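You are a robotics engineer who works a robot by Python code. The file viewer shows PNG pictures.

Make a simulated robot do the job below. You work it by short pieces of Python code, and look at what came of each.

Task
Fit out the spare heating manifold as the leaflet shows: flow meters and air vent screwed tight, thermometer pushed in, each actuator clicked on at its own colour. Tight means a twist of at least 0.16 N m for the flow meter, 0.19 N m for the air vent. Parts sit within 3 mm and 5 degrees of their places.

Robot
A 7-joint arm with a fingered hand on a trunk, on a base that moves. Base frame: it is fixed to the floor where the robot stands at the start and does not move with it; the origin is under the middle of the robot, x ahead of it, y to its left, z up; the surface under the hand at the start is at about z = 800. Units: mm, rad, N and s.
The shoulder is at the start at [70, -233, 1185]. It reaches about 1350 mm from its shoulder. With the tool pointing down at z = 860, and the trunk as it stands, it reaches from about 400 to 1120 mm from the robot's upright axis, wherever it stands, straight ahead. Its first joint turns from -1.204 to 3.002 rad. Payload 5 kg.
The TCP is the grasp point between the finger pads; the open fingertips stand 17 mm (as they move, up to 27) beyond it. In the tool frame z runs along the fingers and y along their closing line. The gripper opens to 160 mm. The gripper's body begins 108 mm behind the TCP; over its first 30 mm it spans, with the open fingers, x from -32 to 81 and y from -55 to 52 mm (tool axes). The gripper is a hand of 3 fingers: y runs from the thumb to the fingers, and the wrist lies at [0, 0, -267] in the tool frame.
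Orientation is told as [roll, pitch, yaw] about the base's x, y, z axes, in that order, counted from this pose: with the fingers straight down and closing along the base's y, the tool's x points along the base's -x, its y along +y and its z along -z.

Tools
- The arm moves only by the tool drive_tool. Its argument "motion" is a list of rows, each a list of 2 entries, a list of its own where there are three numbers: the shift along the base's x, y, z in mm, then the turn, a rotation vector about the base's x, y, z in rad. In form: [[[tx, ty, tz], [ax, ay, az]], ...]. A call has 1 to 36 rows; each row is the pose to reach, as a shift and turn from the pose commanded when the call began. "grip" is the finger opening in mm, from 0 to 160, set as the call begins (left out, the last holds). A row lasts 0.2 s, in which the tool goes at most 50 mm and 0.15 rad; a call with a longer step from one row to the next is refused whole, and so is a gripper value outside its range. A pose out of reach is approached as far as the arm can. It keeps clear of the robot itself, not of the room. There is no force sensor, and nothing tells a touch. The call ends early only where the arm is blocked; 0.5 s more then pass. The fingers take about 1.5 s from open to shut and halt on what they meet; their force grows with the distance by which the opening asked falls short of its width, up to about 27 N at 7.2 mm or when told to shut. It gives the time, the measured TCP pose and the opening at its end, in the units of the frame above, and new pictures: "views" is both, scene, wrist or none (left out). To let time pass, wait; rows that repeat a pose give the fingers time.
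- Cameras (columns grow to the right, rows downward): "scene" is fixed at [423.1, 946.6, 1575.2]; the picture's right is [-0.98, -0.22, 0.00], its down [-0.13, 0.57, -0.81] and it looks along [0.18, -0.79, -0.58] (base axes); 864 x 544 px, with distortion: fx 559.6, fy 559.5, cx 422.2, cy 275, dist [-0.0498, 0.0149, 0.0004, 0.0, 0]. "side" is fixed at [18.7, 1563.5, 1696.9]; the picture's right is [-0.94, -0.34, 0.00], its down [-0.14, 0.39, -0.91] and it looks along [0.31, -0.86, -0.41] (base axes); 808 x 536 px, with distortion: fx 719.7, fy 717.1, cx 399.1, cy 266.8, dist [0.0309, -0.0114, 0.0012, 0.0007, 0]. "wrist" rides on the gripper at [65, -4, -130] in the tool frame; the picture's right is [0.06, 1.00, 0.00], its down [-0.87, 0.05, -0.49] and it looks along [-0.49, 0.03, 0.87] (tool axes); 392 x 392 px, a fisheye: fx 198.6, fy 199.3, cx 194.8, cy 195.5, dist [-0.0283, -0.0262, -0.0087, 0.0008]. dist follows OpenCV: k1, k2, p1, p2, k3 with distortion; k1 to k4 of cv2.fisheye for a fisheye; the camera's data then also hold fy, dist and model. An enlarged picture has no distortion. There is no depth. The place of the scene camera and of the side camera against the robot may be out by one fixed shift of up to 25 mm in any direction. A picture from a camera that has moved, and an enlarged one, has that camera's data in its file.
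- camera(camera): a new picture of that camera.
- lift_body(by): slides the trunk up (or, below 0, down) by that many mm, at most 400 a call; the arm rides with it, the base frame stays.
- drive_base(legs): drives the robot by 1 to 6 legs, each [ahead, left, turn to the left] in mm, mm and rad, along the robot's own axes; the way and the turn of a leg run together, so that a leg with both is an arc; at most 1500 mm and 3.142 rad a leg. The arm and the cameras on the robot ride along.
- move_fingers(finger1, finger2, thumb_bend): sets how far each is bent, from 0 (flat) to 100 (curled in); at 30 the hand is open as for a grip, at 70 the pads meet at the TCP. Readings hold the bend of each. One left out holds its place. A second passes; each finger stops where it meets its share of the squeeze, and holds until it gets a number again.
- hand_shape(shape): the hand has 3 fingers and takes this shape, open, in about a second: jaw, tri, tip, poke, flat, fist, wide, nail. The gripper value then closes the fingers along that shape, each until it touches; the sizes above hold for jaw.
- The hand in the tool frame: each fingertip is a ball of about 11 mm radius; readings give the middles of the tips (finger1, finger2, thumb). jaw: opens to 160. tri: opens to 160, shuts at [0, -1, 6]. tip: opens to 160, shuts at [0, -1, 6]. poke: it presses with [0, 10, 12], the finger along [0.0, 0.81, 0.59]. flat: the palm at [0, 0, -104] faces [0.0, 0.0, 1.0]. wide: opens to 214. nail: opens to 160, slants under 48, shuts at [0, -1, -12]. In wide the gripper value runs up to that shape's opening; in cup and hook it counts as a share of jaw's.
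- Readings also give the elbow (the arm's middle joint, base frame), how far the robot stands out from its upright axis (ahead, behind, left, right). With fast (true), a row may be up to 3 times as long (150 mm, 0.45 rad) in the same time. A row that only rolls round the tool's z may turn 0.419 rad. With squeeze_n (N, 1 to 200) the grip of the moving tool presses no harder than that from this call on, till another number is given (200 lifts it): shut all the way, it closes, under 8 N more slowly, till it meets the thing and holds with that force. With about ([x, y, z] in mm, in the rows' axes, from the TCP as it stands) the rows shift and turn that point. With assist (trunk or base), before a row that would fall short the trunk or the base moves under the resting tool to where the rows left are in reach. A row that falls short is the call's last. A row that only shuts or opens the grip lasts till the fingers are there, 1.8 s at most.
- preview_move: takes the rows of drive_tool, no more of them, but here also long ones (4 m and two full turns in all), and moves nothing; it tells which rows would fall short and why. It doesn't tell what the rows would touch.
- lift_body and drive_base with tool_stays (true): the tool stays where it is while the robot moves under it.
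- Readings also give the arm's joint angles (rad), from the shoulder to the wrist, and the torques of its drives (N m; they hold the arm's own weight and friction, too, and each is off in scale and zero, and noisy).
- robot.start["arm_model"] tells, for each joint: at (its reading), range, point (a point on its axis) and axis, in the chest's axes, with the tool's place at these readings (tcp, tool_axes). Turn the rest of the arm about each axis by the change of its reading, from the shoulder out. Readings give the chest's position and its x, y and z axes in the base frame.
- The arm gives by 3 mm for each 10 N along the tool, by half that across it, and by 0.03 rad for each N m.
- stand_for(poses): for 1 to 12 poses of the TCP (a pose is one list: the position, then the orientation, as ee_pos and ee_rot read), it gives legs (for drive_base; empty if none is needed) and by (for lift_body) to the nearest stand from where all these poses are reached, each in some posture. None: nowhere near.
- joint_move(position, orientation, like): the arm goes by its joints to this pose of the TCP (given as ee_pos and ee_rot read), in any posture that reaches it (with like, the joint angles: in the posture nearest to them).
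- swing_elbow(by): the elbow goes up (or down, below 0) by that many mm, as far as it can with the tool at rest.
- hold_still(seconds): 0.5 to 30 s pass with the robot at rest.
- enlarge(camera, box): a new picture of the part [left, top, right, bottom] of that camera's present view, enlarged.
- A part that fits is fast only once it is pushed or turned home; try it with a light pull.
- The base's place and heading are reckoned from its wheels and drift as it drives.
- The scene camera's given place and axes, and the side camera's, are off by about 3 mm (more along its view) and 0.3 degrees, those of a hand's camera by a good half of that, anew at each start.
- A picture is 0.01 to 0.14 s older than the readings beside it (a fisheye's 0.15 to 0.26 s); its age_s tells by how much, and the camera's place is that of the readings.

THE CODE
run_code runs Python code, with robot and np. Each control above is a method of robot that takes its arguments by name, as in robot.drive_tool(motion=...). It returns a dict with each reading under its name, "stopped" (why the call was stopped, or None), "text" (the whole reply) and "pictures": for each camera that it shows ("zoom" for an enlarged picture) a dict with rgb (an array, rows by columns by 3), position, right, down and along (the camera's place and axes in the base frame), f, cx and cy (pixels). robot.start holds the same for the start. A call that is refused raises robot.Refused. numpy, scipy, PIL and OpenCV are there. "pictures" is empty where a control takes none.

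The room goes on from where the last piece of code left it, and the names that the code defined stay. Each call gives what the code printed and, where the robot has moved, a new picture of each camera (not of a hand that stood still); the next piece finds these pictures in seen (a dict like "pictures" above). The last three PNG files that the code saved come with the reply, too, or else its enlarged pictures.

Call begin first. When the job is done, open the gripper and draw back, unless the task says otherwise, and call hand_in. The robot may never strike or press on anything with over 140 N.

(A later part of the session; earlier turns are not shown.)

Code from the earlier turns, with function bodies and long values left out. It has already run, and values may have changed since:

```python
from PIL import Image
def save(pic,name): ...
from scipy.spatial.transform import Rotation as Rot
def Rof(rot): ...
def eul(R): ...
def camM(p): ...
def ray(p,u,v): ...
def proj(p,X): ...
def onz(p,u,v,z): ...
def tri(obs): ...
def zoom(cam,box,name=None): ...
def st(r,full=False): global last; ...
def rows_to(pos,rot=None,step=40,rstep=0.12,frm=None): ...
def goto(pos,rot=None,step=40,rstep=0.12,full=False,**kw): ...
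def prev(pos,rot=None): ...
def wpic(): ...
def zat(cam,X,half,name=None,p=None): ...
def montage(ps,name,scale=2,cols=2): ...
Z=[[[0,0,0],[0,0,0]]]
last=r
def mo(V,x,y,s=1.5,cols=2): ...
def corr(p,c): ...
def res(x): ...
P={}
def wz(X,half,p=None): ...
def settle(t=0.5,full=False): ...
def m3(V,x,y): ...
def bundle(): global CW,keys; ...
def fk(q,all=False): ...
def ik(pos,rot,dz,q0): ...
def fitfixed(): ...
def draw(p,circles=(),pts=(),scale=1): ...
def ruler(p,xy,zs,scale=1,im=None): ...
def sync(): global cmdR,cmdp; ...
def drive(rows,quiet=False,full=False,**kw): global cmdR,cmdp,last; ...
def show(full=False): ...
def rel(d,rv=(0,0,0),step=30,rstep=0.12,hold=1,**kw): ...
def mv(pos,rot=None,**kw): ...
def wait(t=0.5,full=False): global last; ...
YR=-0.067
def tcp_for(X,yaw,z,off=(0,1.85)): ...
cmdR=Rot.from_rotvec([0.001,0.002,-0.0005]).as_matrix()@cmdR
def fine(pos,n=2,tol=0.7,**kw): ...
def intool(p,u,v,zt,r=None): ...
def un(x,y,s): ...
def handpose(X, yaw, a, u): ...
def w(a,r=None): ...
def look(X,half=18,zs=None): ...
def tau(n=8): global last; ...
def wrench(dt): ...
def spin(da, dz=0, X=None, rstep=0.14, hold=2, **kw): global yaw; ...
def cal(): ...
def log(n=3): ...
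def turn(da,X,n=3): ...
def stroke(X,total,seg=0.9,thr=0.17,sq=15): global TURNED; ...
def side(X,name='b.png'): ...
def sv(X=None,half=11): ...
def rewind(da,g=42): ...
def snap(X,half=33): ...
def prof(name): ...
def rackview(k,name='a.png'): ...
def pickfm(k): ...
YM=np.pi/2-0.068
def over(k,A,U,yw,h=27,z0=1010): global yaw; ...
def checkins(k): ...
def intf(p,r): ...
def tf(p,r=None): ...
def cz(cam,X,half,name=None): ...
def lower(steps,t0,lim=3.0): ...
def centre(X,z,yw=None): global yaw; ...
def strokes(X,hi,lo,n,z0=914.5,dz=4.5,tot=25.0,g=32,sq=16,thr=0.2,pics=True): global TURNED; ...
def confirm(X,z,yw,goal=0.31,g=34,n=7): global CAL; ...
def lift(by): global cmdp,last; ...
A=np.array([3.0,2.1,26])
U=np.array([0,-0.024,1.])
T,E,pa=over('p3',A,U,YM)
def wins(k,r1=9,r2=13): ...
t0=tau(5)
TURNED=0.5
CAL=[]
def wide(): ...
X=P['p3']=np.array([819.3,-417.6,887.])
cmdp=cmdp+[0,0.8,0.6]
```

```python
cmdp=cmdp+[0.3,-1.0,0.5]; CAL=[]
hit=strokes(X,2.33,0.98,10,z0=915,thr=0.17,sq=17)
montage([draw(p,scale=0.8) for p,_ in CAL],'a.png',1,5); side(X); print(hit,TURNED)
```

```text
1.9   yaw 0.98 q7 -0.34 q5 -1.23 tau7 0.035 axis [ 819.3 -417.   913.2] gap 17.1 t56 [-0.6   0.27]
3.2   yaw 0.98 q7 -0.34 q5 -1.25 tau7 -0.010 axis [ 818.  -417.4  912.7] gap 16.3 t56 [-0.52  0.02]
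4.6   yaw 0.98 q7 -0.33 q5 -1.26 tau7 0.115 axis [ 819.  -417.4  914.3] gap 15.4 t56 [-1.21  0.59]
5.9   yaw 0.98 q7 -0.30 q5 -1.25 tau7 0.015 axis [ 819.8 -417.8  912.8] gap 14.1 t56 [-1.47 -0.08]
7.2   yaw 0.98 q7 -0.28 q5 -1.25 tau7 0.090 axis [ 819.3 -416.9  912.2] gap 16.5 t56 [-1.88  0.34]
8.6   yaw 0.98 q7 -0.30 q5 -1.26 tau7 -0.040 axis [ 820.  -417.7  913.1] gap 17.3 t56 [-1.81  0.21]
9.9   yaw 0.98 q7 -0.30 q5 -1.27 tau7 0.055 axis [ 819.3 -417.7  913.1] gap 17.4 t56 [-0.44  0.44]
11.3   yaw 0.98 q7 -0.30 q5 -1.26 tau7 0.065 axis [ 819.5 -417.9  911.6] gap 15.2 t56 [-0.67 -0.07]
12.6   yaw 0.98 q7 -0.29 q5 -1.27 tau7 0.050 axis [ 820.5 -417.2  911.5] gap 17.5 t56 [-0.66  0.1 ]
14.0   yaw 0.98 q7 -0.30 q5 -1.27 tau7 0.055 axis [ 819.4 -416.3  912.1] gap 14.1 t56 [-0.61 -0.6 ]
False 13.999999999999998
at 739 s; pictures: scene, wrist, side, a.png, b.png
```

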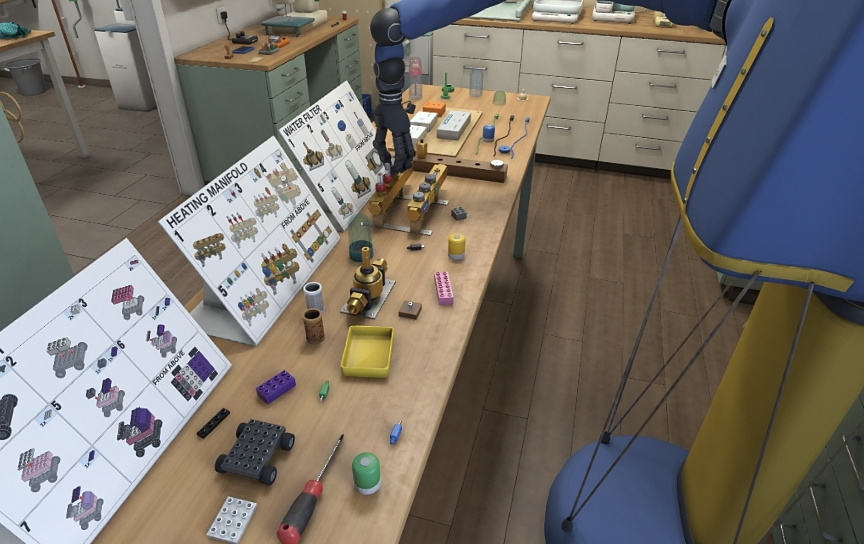

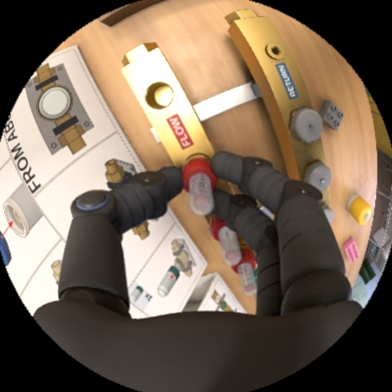

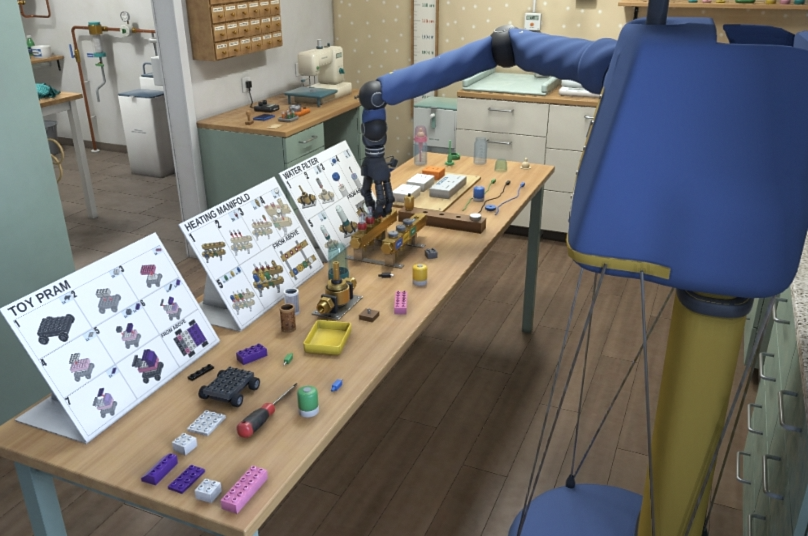

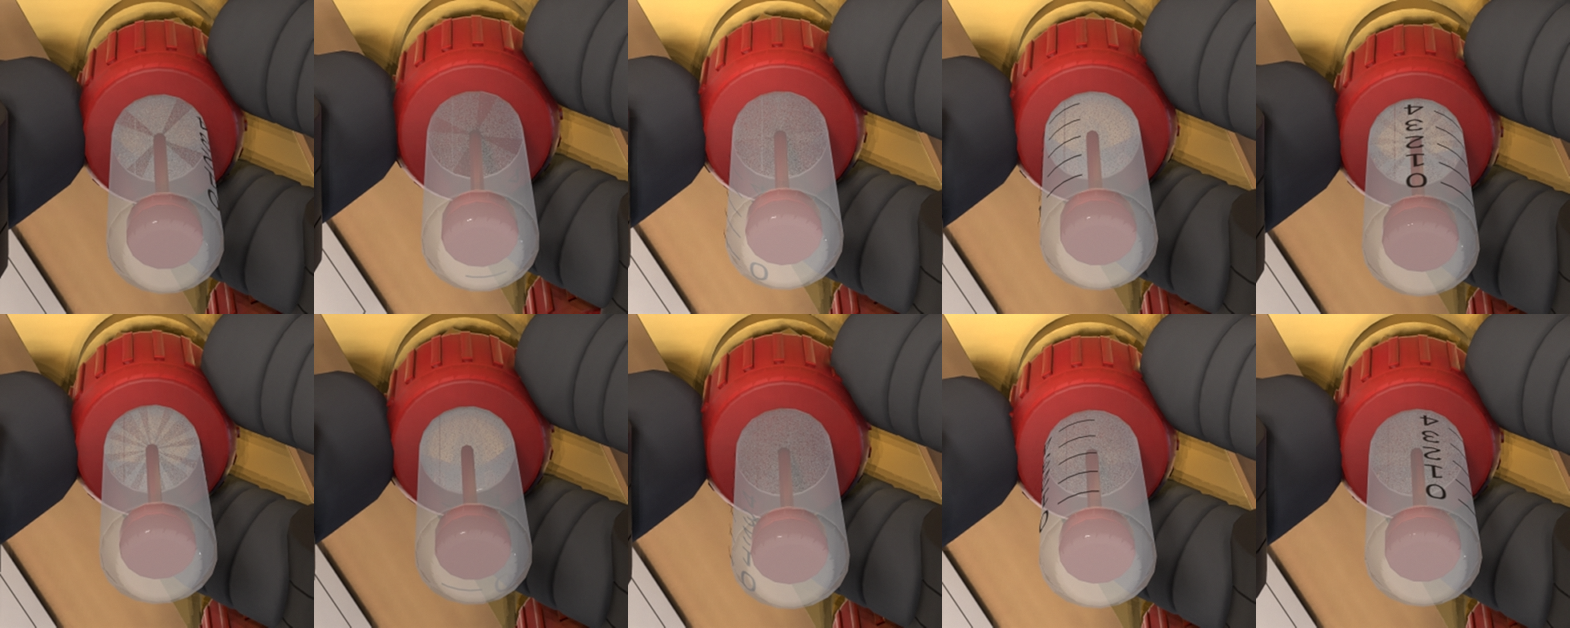

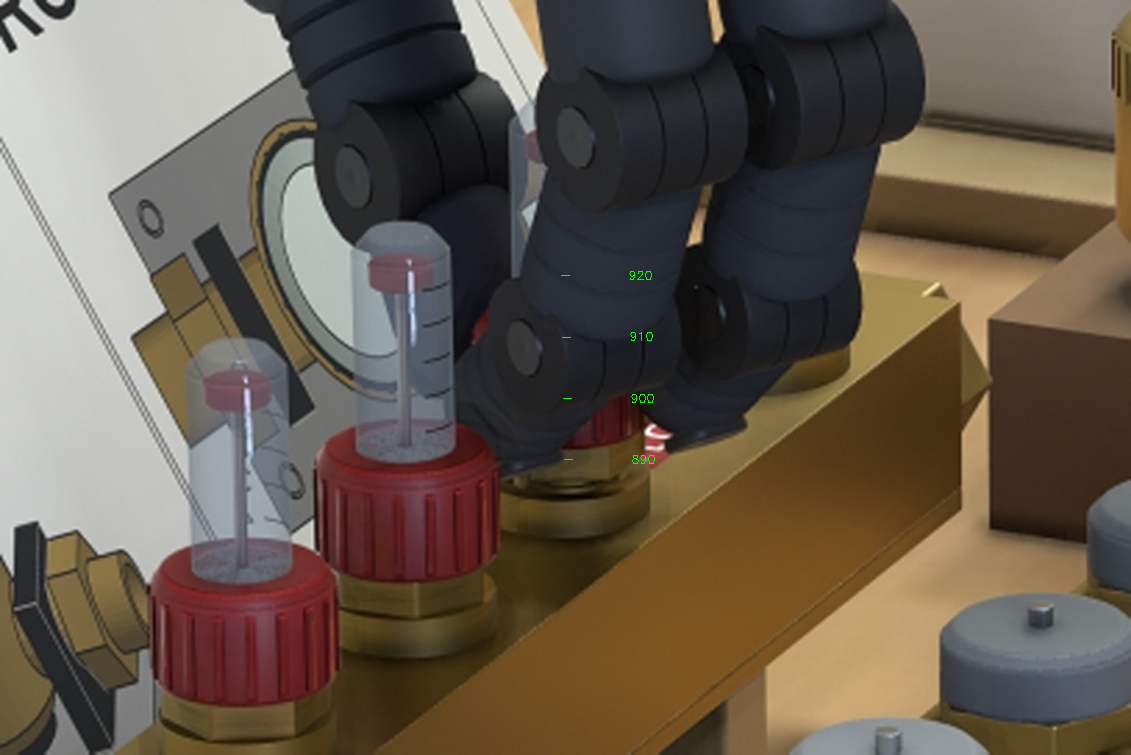

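```python
CAL=[]
hit=strokes(X,2.33,0.98,11,z0=915,thr=0.17,sq=17)
montage([draw(p,scale=0.8) for p,_ in CAL],'c.png',1,5); print(hit,TURNED)
if hit: confirm(X,910.5,1.9,goal=0.28)
side(X)
```

```text
15.3   yaw 0.98 q7 -0.29 q5 -1.27 tau7 0.020 axis [ 819.3 -417.6  911.1] gap 16.2 t56 [-1.25 -0.74]
16.7   yaw 0.98 q7 -0.30 q5 -1.25 tau7 -0.020 axis [ 818.5 -417.   911.1] gap 17.1 t56 [-1.02  0.84]
18.1   yaw 0.98 q7 -0.31 q5 -1.26 tau7 0.080 axis [ 818.8 -417.7  910.8] gap 16.5 t56 [1.48 0.56]
19.4   yaw 0.98 q7 -0.28 q5 -1.25 tau7 -0.020 axis [ 818.8 -416.4  911. ] gap 17.6 t56 [-1.75 -0.5 ]
20.8   yaw 0.98 q7 -0.30 q5 -1.26 tau7 0.025 axis [ 819.2 -417.3  911.9] gap 16.1 t56 [-0.33 -0.04]
22.1   yaw 0.98 q7 -0.30 q5 -1.27 tau7 0.030 axis [ 820.5 -418.5  911.3] gap 16.2 t56 [0.57 0.49]
23.5   yaw 0.98 q7 -0.30 q5 -1.27 tau7 0.000 axis [ 819.7 -418.4  910.7] gap 16.0 t56 [-0.36  0.47]
24.8   yaw 0.98 q7 -0.31 q5 -1.27 tau7 0.080 axis [ 820.2 -417.9  910.7] gap 16.9 t56 [-0.63 -0.51]
26.2   yaw 0.98 q7 -0.30 q5 -1.28 tau7 0.255 axis [ 817.5 -418.1  910.7] gap 16.3 t56 [ 0.99 -0.78]
   yaw 0.98 q7 -0.30 q5 -1.28 tau7 0.202 axis [ 817.5 -418.1  910.7] gap 16.3 t56 [ 0.94 -0.71]
torque rose
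True 26.15000000000001
t 828.8 pos [819.7, -414.7, 910.9] rot [0.004, 0.0, 1.896] gap 35.1 err [-0.5  0.7  0.4] [-1.  4. -4.]
free [44.23 -2.6  17.02 -1.51 -0.21 -0.36  0.01]
   yaw 1.90 q7 -1.19 q5 -1.22 tau7 -0.010 axis [ 819.6 -417.1  908.7] gap 17.8 t56 [-0.85 -0.57]
   yaw 1.85 q7 -1.16 q5 -1.22 tau7 0.123 axis [ 819.6 -417.   908.8] gap 17.5 t56 [-1.05 -0.44]
   yaw 1.80 q7 -1.11 q5 -1.23 tau7 0.268 axis [ 818.9 -418.   909.6] gap 17.2 t56 [-0.69 -0.41]
   yaw 1.75 q7 -1.06 q5 -1.23 tau7 0.315 axis [ 818.9 -418.3  909.7] gap 16.5 t56 [-1.46  0.09]
t 852.1 pos [820.4, -415.7, 910.1] rot [0.004, 0.003, 1.745] gap 34.4 err [ 0.1  0.2 -0.2] [-4.  3. -5.]
at 852 s; pictures: scene, wrist, side, c.png, a.png, b.png
```

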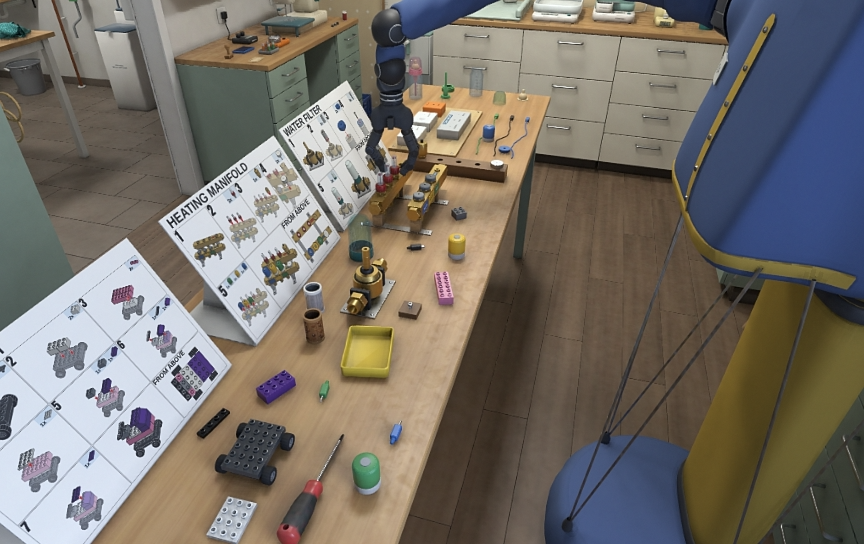

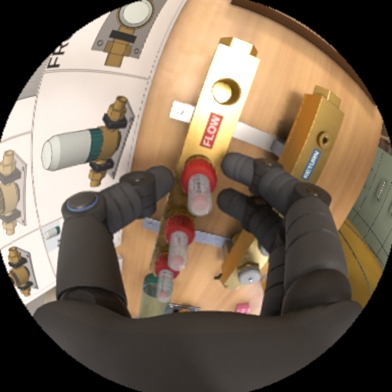

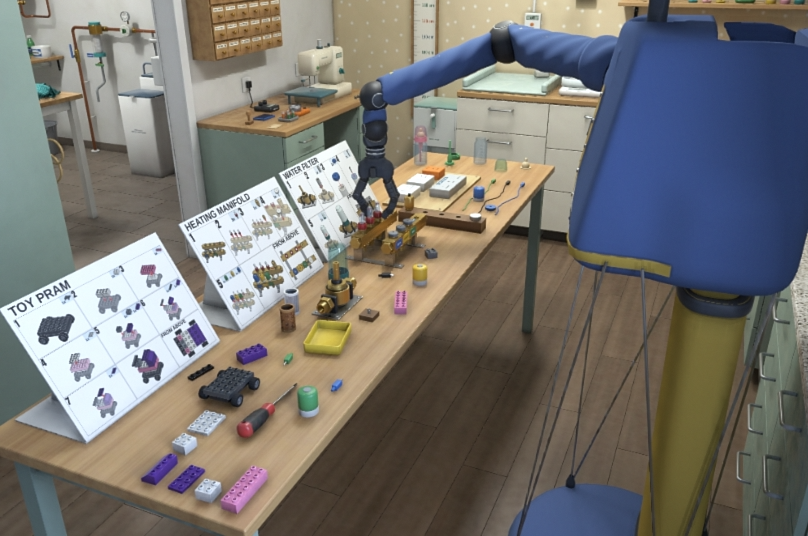

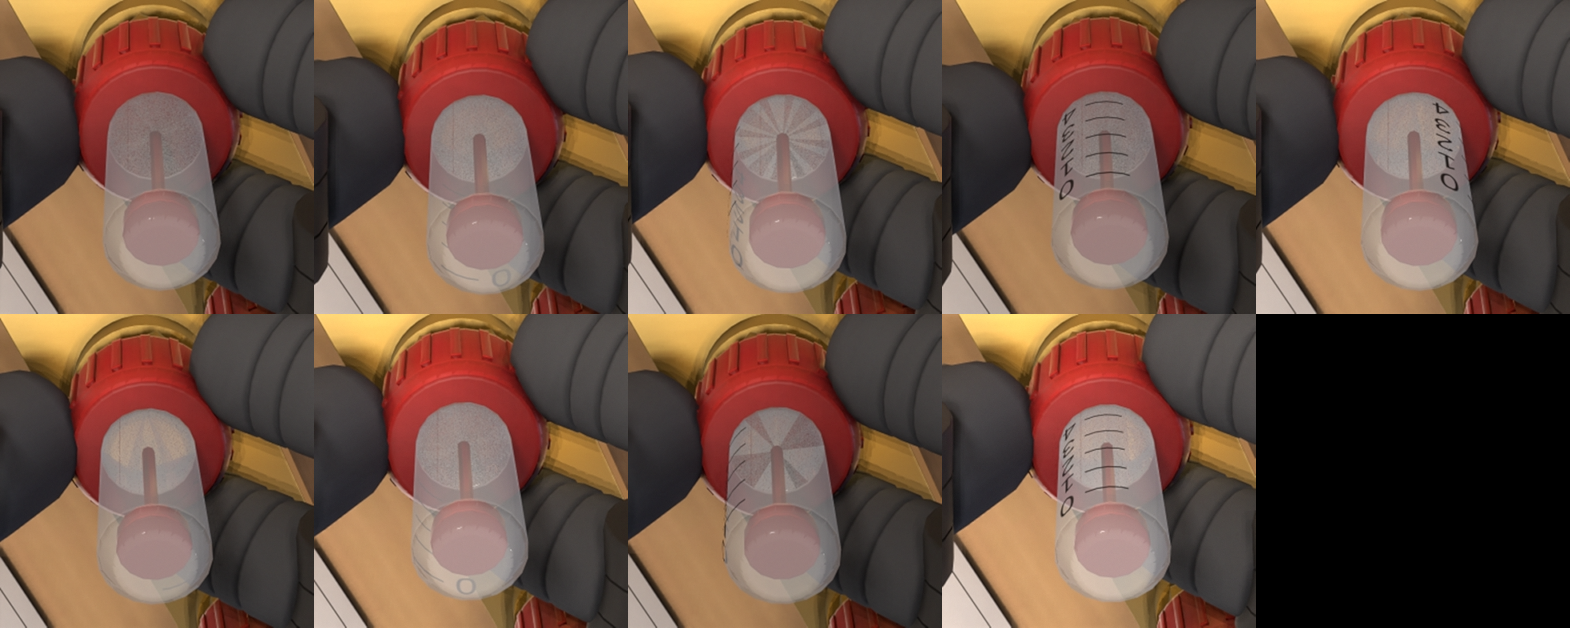

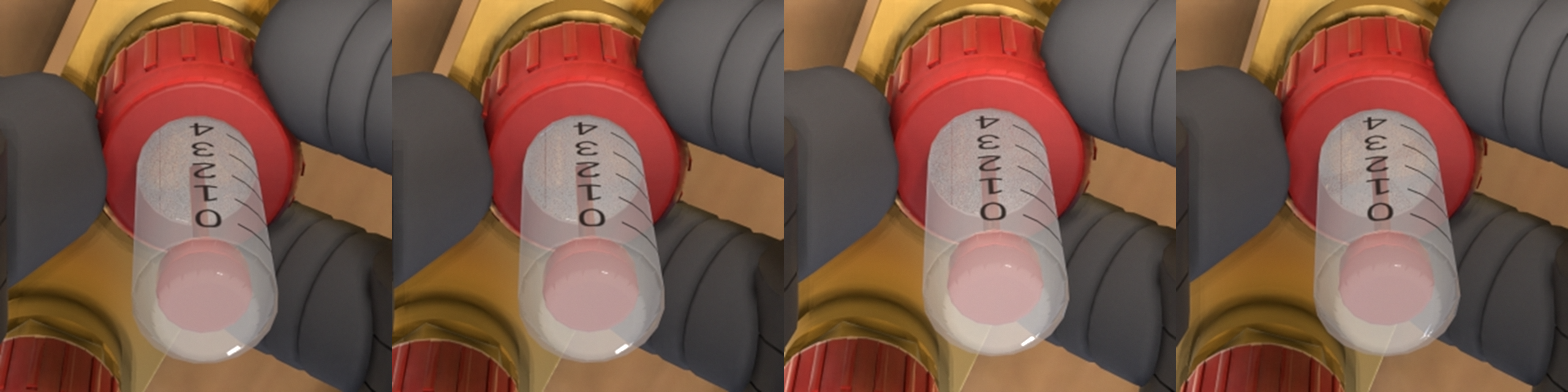

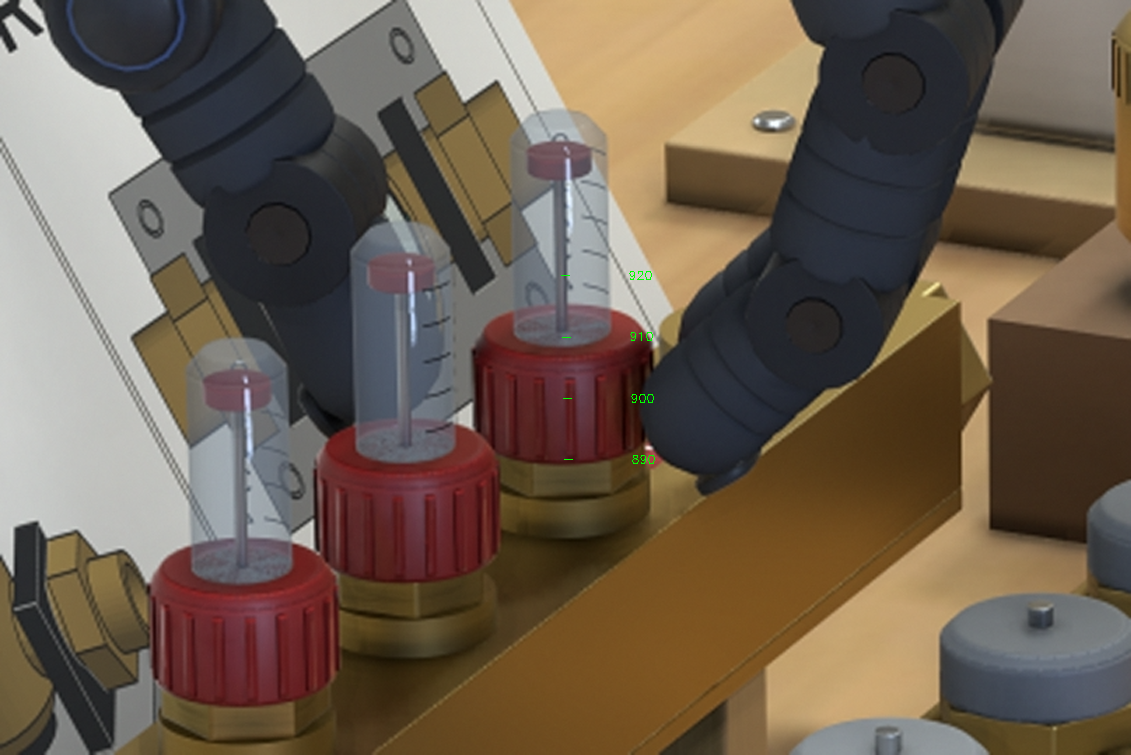

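```python
rel([0,0,50],step=12,quiet=True); rel([0,0,30],step=25)
dz=1440-last['chest position'][2]; c0=cmdp.copy(); R0_=cmdR.copy(); lift(dz); cmdR=R0_
OFF=(0.8,1.5)
T=tcp_for(P['vt'],YR,935,OFF)
mv([T[0],T[1],1020],[0,0,YR],step=35,grip=50); yaw=YR
mv(T,step=20); wait(1.0); cmdp=np.array(last['ee_pos']); fine(T); wait(0.8,full=True)
pw=cz('wrist',[*P['vt'][:2],875],45)
Image.fromarray(draw(pw,[([*P['vt'][:2],888],14),([*P['vt'][:2],883],17),([*P['vt'][:2],850],16.7),([*P['vt'][:2],897.3],4.5)],scale=2.5)).save('a.png')
```

```text
t 854.9 pos [819.8, -417.3, 989.9] rot [0.002, 0.002, 1.75] gap 34.4 err [-0.5 -1.4 -0.4] [-2.  2. -0.]
None [7.0, -7.5, 1445.5]
t 856.9 pos [820.9, -416.2, 1037.5] rot [0.002, 0.002, 1.75] gap 34.4 err [ 0.6 -0.3 47.2] [-2.  2. -0.]
t 860.7 pos [797.0, -658.7, 1018.3] rot [0.002, 0.01, -0.071] gap 49.6 err [-1.  -0.6 -1.7] [ 3. 10. -4.]
t 862.3 pos [795.8, -659.8, 935.7] rot [0.002, 0.01, -0.069] gap 49.6 err [-2.2 -1.7  0.7] [ 3. 10. -2.]
t 863.3 pos [797.4, -659.6, 934.5] rot [0.002, 0.01, -0.069] gap 49.6 err [-0.6 -1.5 -0.5] [ 3. 10. -2.]
t 863.9 pos [797.1, -656.0, 935.4] rot [0.002, 0.01, -0.069] gap 49.6 err [-0.8  2.3  0.4] [ 3. 10. -2.]
t 864.6 pos [798.6, -658.8, 933.1] rot [0.002, 0.01, -0.069] gap 49.6 err [-0.1  1.4 -1.5] [ 3. 10. -2.]
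t 865.4 pos [798.7, -658.8, 933.2] rot [0.002, 0.01, -0.069] gap 49.6 err [-0.   1.4 -1.4] [ 3. 10. -2.]
   q [1.656, 1.012, -2.047, 1.281, -1.199, 0.154, 0.358] tau [39.53, -3.66, 16.16, -2.99, -0.12, -0.28, -0.07] 
   tips [[15.4, 35.4, 6.0], [-14.3, 34.1, 5.7], [0.2, -36.7, 4.5]]
at 865 s; pictures: scene, wrist, side, a.png
```

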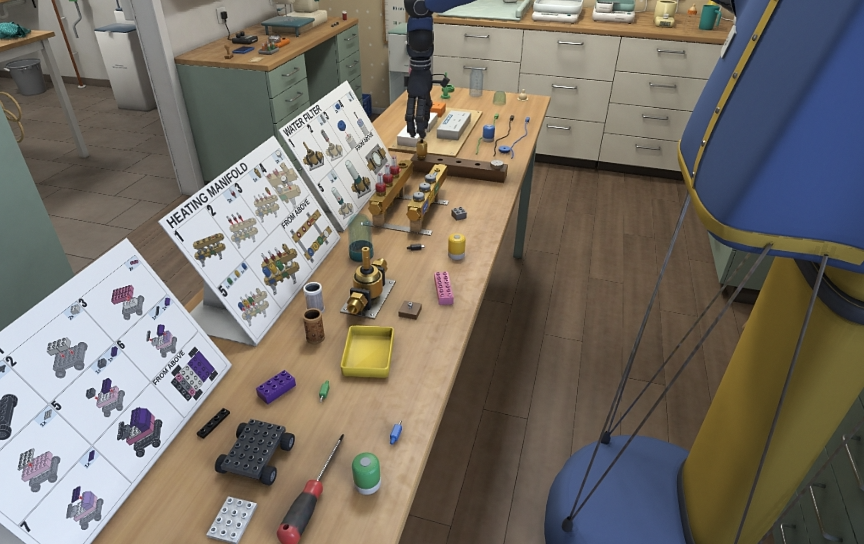

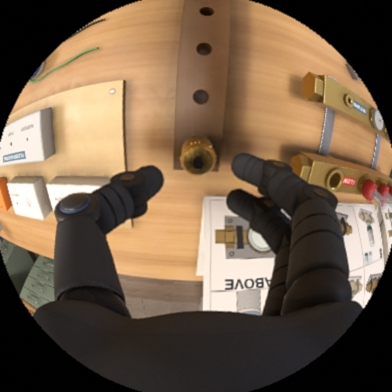

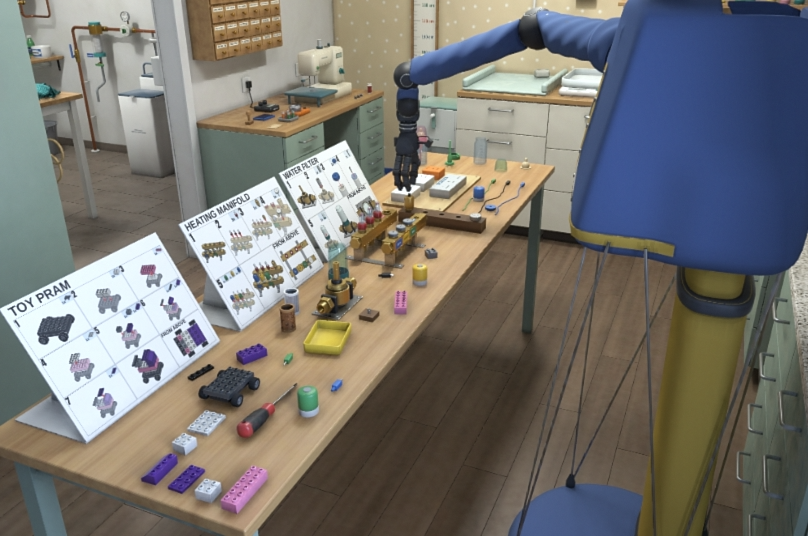

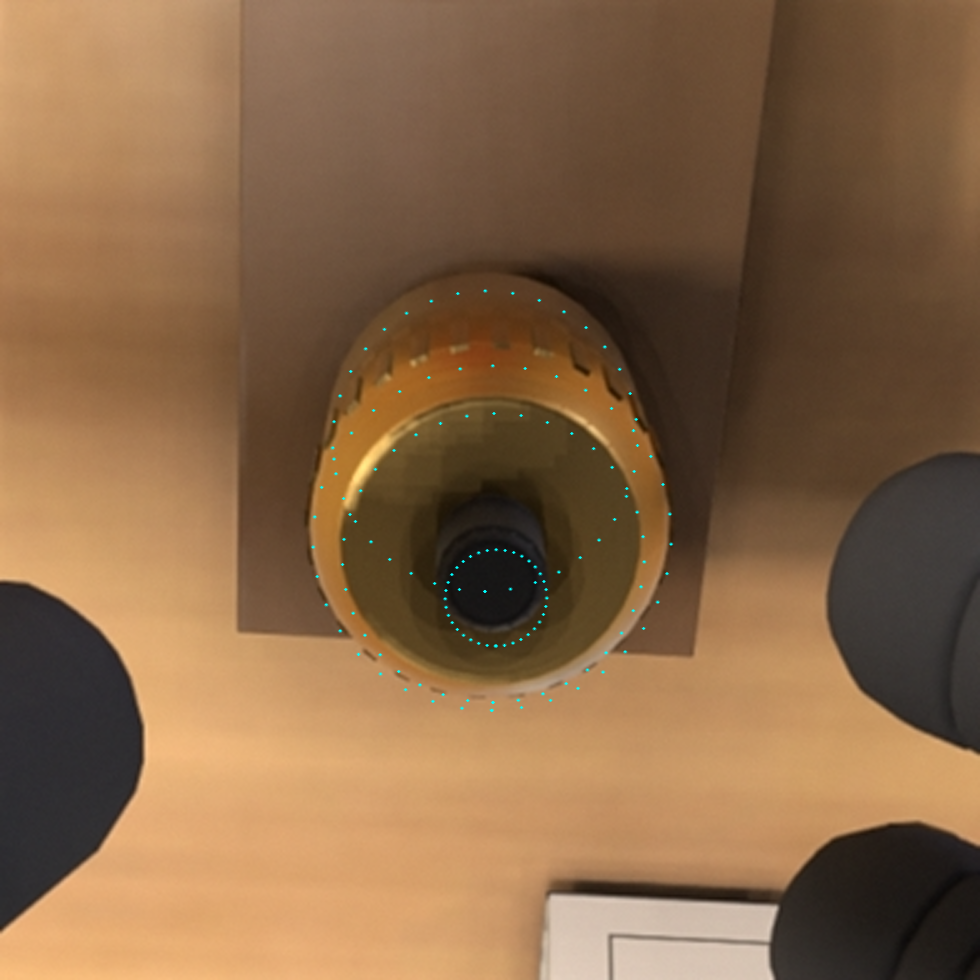

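```python
cmdR=Rot.from_rotvec([0.001,0.006,-0.001]).as_matrix()@cmdR
P['vt'][:2]+=[-1.0,-0.3]
T=tcp_for(P['vt'],YR,881,OFF)
mv(T+[0,0,10],[0,0,YR],step=12); mv(T,step=6,hold=2); wait(0.6); fine(T); wait(0.6,True)
def ventview(name,zt=-7):
    pw=cz('wrist',w([1,2,5]),48)
    Image.fromarray(draw(pw,[(w([*OFF,zt]),14),(w([*OFF,zt+5]),17),(w([*OFF,zt+38]),16.7),(w([*OFF,zt-9.3]),4.5)],scale=2.2)).save(name); return pw
pw=ventview('a.png',last['ee_pos'][2]-888)
```

```text
t 866.8 pos [794.3, -657.2, 891.8] rot [-0.004, 0.0, -0.07] gap 49.6 err [-2.7  1.2  0.8] [-4.  0. -3.]
t 868.0 pos [796.1, -657.3, 880.2] rot [-0.002, 0.0, -0.07] gap 49.6 err [-0.9  1.1 -0.8] [-2.  0. -3.]
t 868.6 pos [796.1, -657.3, 880.4] rot [-0.002, 0.0, -0.07] gap 49.6 err [-0.9  1.1 -0.6] [-2.  0. -3.]
t 869.3 pos [798.5, -658.1, 881.7] rot [-0.002, 0.0, -0.07] gap 49.6 err [0.7 1.3 0.2] [-2.  0. -3.]
t 870.0 pos [796.4, -658.9, 881.7] rot [-0.002, 0.0, -0.07] gap 49.6 err [0.  0.8 0.8] [-2.  0. -3.]
t 870.6 pos [796.4, -658.8, 881.7] rot [-0.002, 0.0, -0.07] gap 49.6 err [0.  0.9 0.8] [-2.  0. -3.]
   q [1.574, 1.0, -2.037, 1.255, -1.126, 0.131, 0.358] tau [38.62, -1.12, 15.23, -3.07, -0.3, -0.33, 0.11] 
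   tips [[15.4, 35.4, 6.0], [-14.3, 34.1, 5.7], [0.2, -36.7, 4.5]]
at 871 s; pictures: scene, wrist, side, a.png
```

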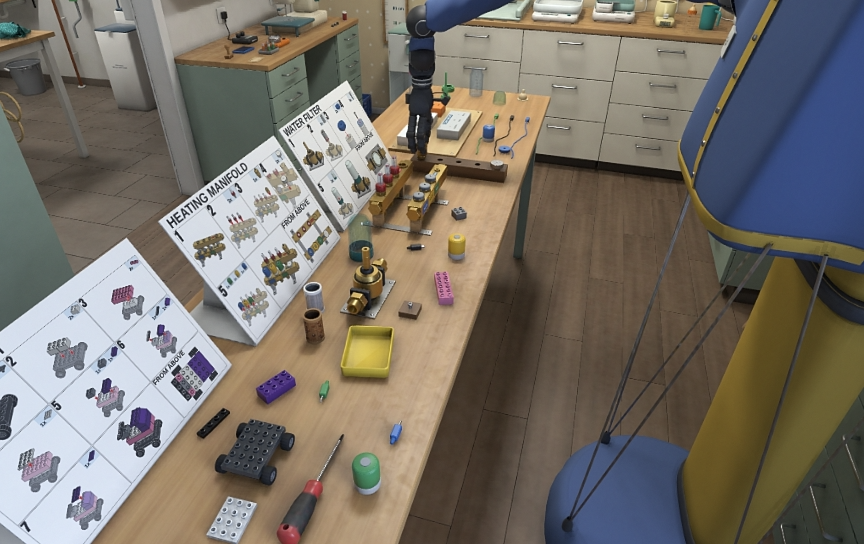

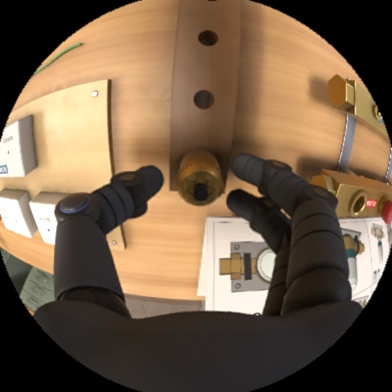

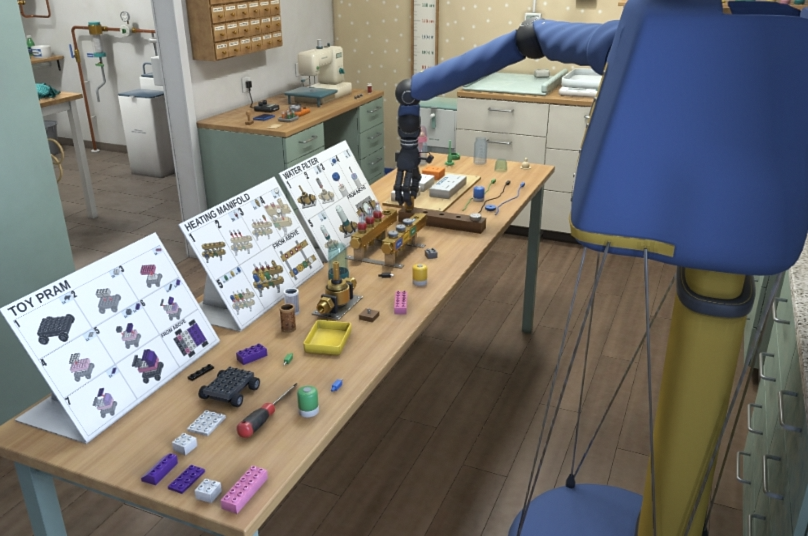

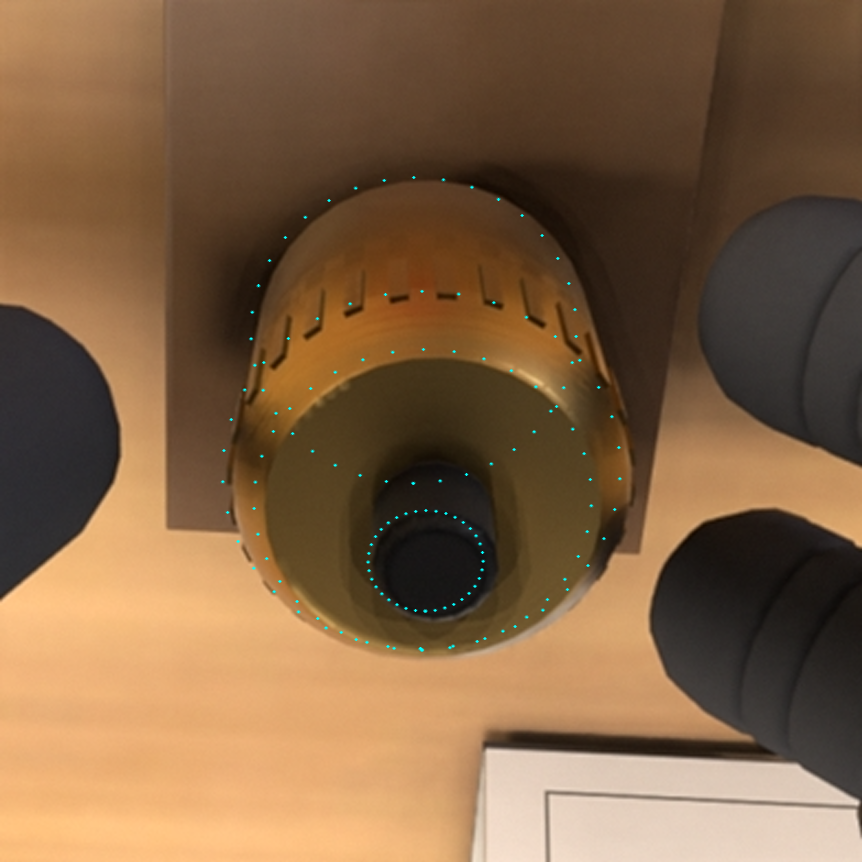

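```python
ZT=last['ee_pos'][2]-888
drive(Z,grip=0,squeeze_n=15); wait(full=True)
rel([0,0,24],step=4); rel([0,0,70],step=15); wait(0.8,full=True)
pw=ventview('a.png',ZT)
X=w([*OFF,0])
ps=cz('side',X+[0,0,-20],20); Image.fromarray(ruler(ps,X,range(900,1000,10),1.3)).save('b.png')
ps=cz('scene',X+[0,0,-20],20); Image.fromarray(ruler(ps,X,range(900,1000,10),1.3)).save('c.png')
```

```text
t 872.1 pos [796.5, -658.8, 881.4] rot [-0.002, 0.0, -0.07] gap 25.3 err [0.1 0.9 0.5] [-2.  0. -3.]
t 872.6 pos [796.4, -658.8, 881.3] rot [-0.002, 0.0, -0.07] gap 25.8 err [0.  0.9 0.4] [-2.  0. -3.]
   q [1.573, 1.0, -2.037, 1.255, -1.126, 0.131, 0.358] tau [40.29, -0.74, 15.11, -3.07, -0.21, -0.33, 0.08] 
   tips [[15.1, 23.0, 5.9], [-14.4, 21.6, 5.8], [-0.2, -23.1, 3.7]]
t 874.2 pos [795.1, -657.3, 905.7] rot [-0.002, 0.0, -0.07] gap 25.8 err [-1.3  2.4  0.8] [-2.  0. -3.]
t 875.5 pos [794.4, -656.7, 975.5] rot [-0.002, -0.002, -0.07] gap 25.8 err [-2.   3.   0.6] [-2. -2. -3.]
t 876.3 pos [795.8, -657.6, 973.8] rot [-0.002, 0.0, -0.07] gap 25.8 err [-0.6  2.1 -1.1] [-2.  0. -3.]
   q [1.696, 1.038, -2.014, 1.325, -1.26, 0.133, 0.363] tau [39.27, -4.93, 16.51, -3.37, -0.28, -0.3, -0.01] 
   tips [[15.1, 23.0, 5.9], [-14.4, 21.6, 5.8], [-0.2, -23.1, 3.7]]
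at 876 s; pictures: scene, wrist, side, a.png, b.png, c.png
```

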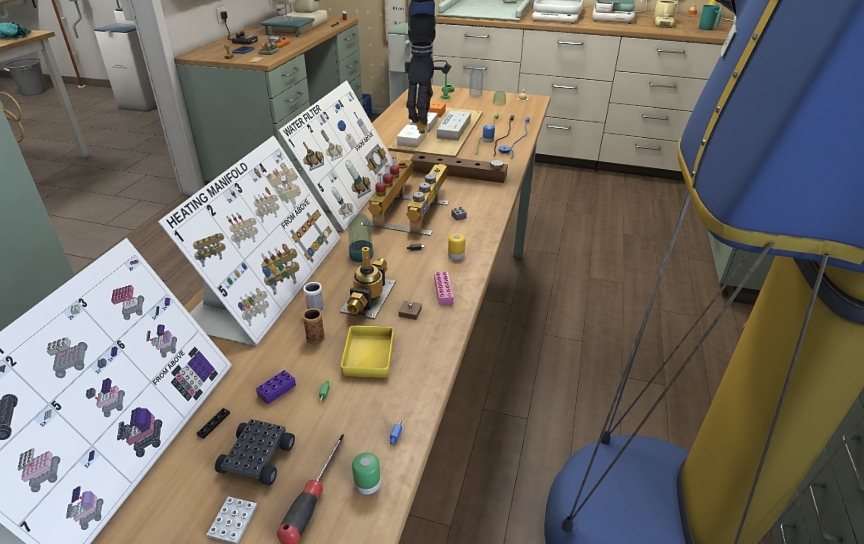

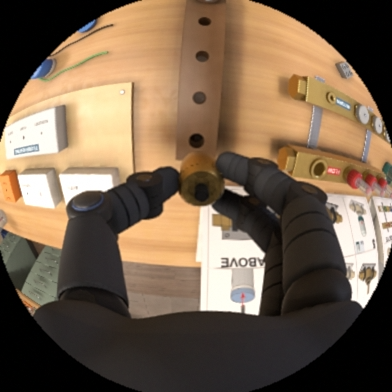

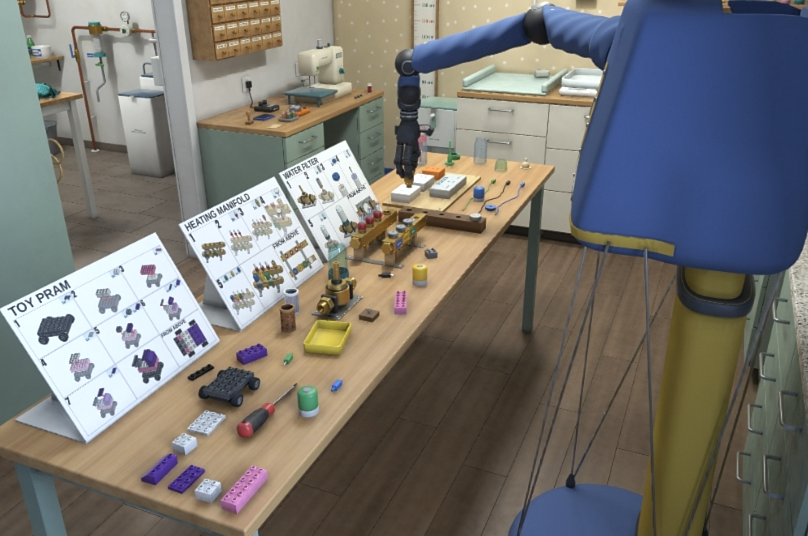

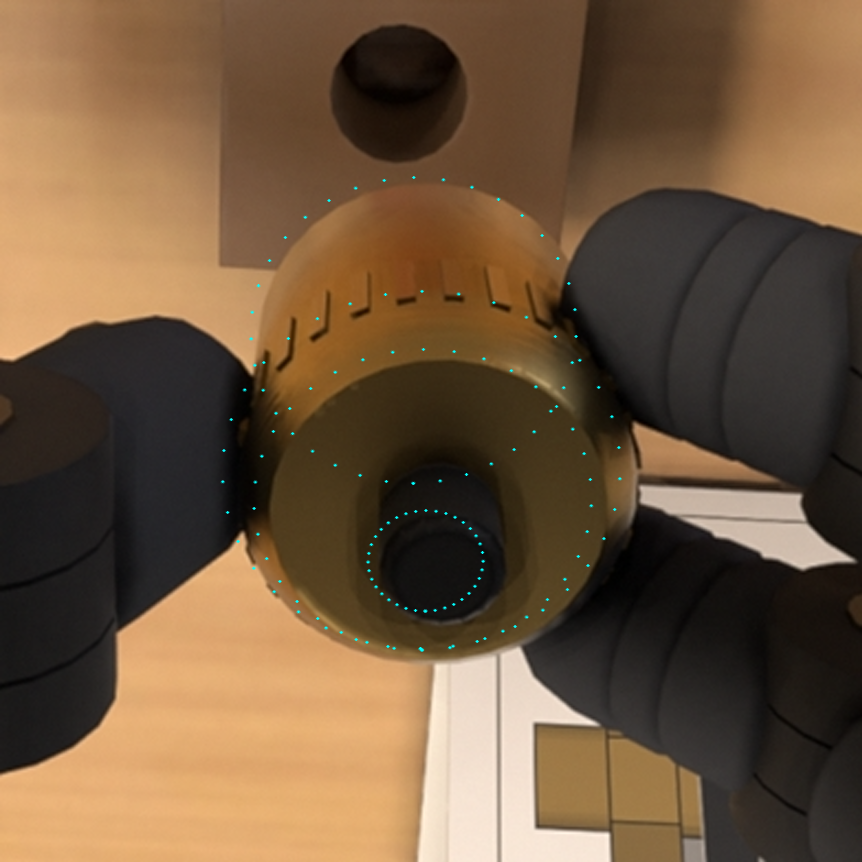

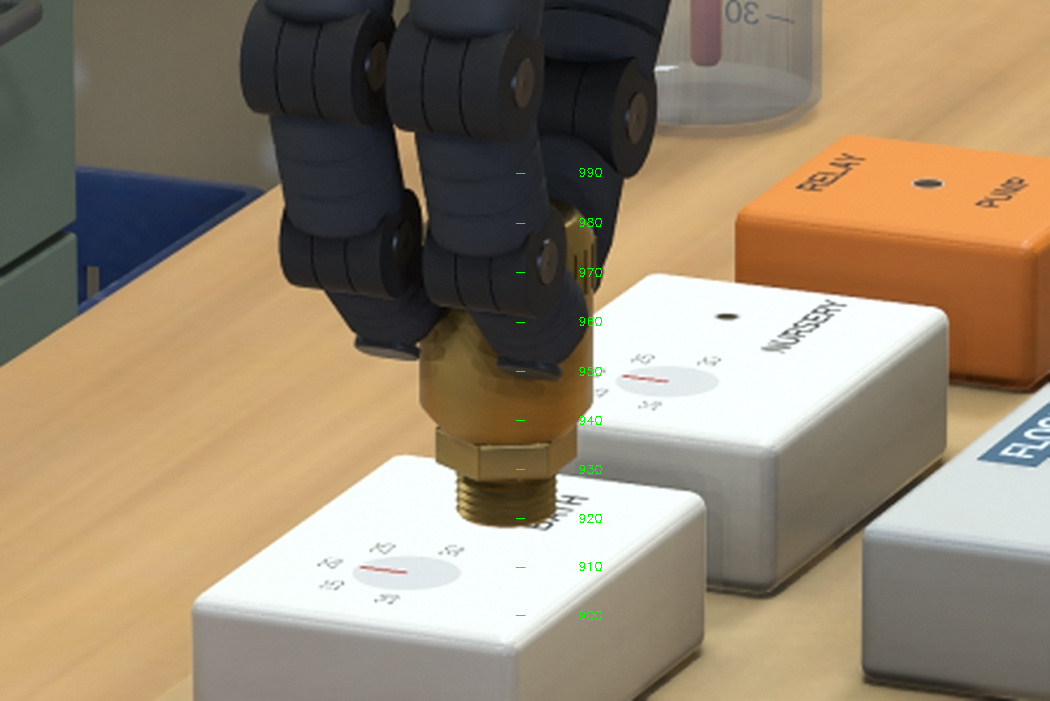

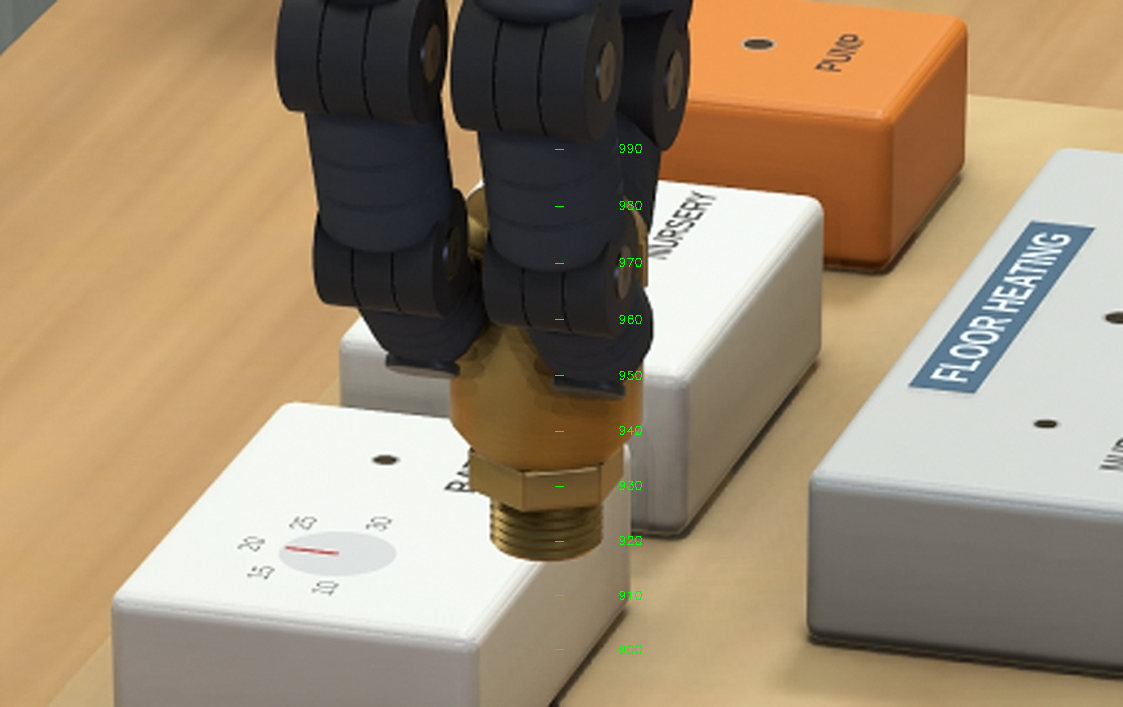

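```python
P['p4']=np.array([814.6,-487.3,887.5])
A=np.array([0.4,1.8,52]);U=np.array([0.008,-0.013,1.])
T,E,pa=over('p4',A,U,YM,h=6,z0=1000)
mv(T,step=10); wait(1.0); fine(T); wait(1.0,full=True); print(w(A))
checkins('p4')
def winv():
    pw=cz('wrist',P['p4']+[0,0,20],42)
    return draw(pw,[(P['p4'],11),(P['p4'],15.3),(w(A-U*21),16.7),(w(A-U*58.3),14)],scale=2)
montage([draw(pa,[(P['p4'],11),(P['p4'],15.3)],scale=2),winv()],'a.png',1)
```

```text
t 882.7 pos [817.8, -486.2, 984.4] rot [0.015, -0.01, 1.498] gap 24.8 err [0.7 1.3 0.9] [ 2.  2. -5.]
t 883.9 pos [819.8, -485.0, 944.8] rot [0.015, -0.01, 1.498] gap 24.8 err [ 2.7  2.5 -0.7] [ 2.  2. -5.]
t 884.9 pos [819.6, -484.8, 945.3] rot [0.015, -0.01, 1.498] gap 24.8 err [ 2.5  2.7 -0.2] [ 2.  2. -5.]
t 885.8 pos [814.5, -487.8, 946.3] rot [0.015, -0.01, 1.498] gap 24.8 err [-0.3  2.1  0.7] [ 2.  2. -5.]
t 886.5 pos [817.4, -488.8, 946.6] rot [0.015, -0.01, 1.498] gap 24.8 err [0.3 0.8 1.7] [ 2.  2. -5.]
t 887.5 pos [817.3, -488.6, 946.7] rot [0.015, -0.01, 1.498] gap 24.8 err [0.2 1.  1.8] [ 2.  2. -5.]
   q [1.78, 0.857, -2.199, 1.485, -1.117, 0.185, -0.873] tau [44.55, -4.9, 15.68, -3.9, -0.1, -0.36, 0.18] 
   tips [[15.1, 23.0, 5.9], [-14.4, 21.6, 5.8], [-0.2, -22.6, 4.4]]
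[ 814.74 -488.29  894.73]
at 888 s; pictures: scene, wrist, side, b.png, c.png, a.png
```

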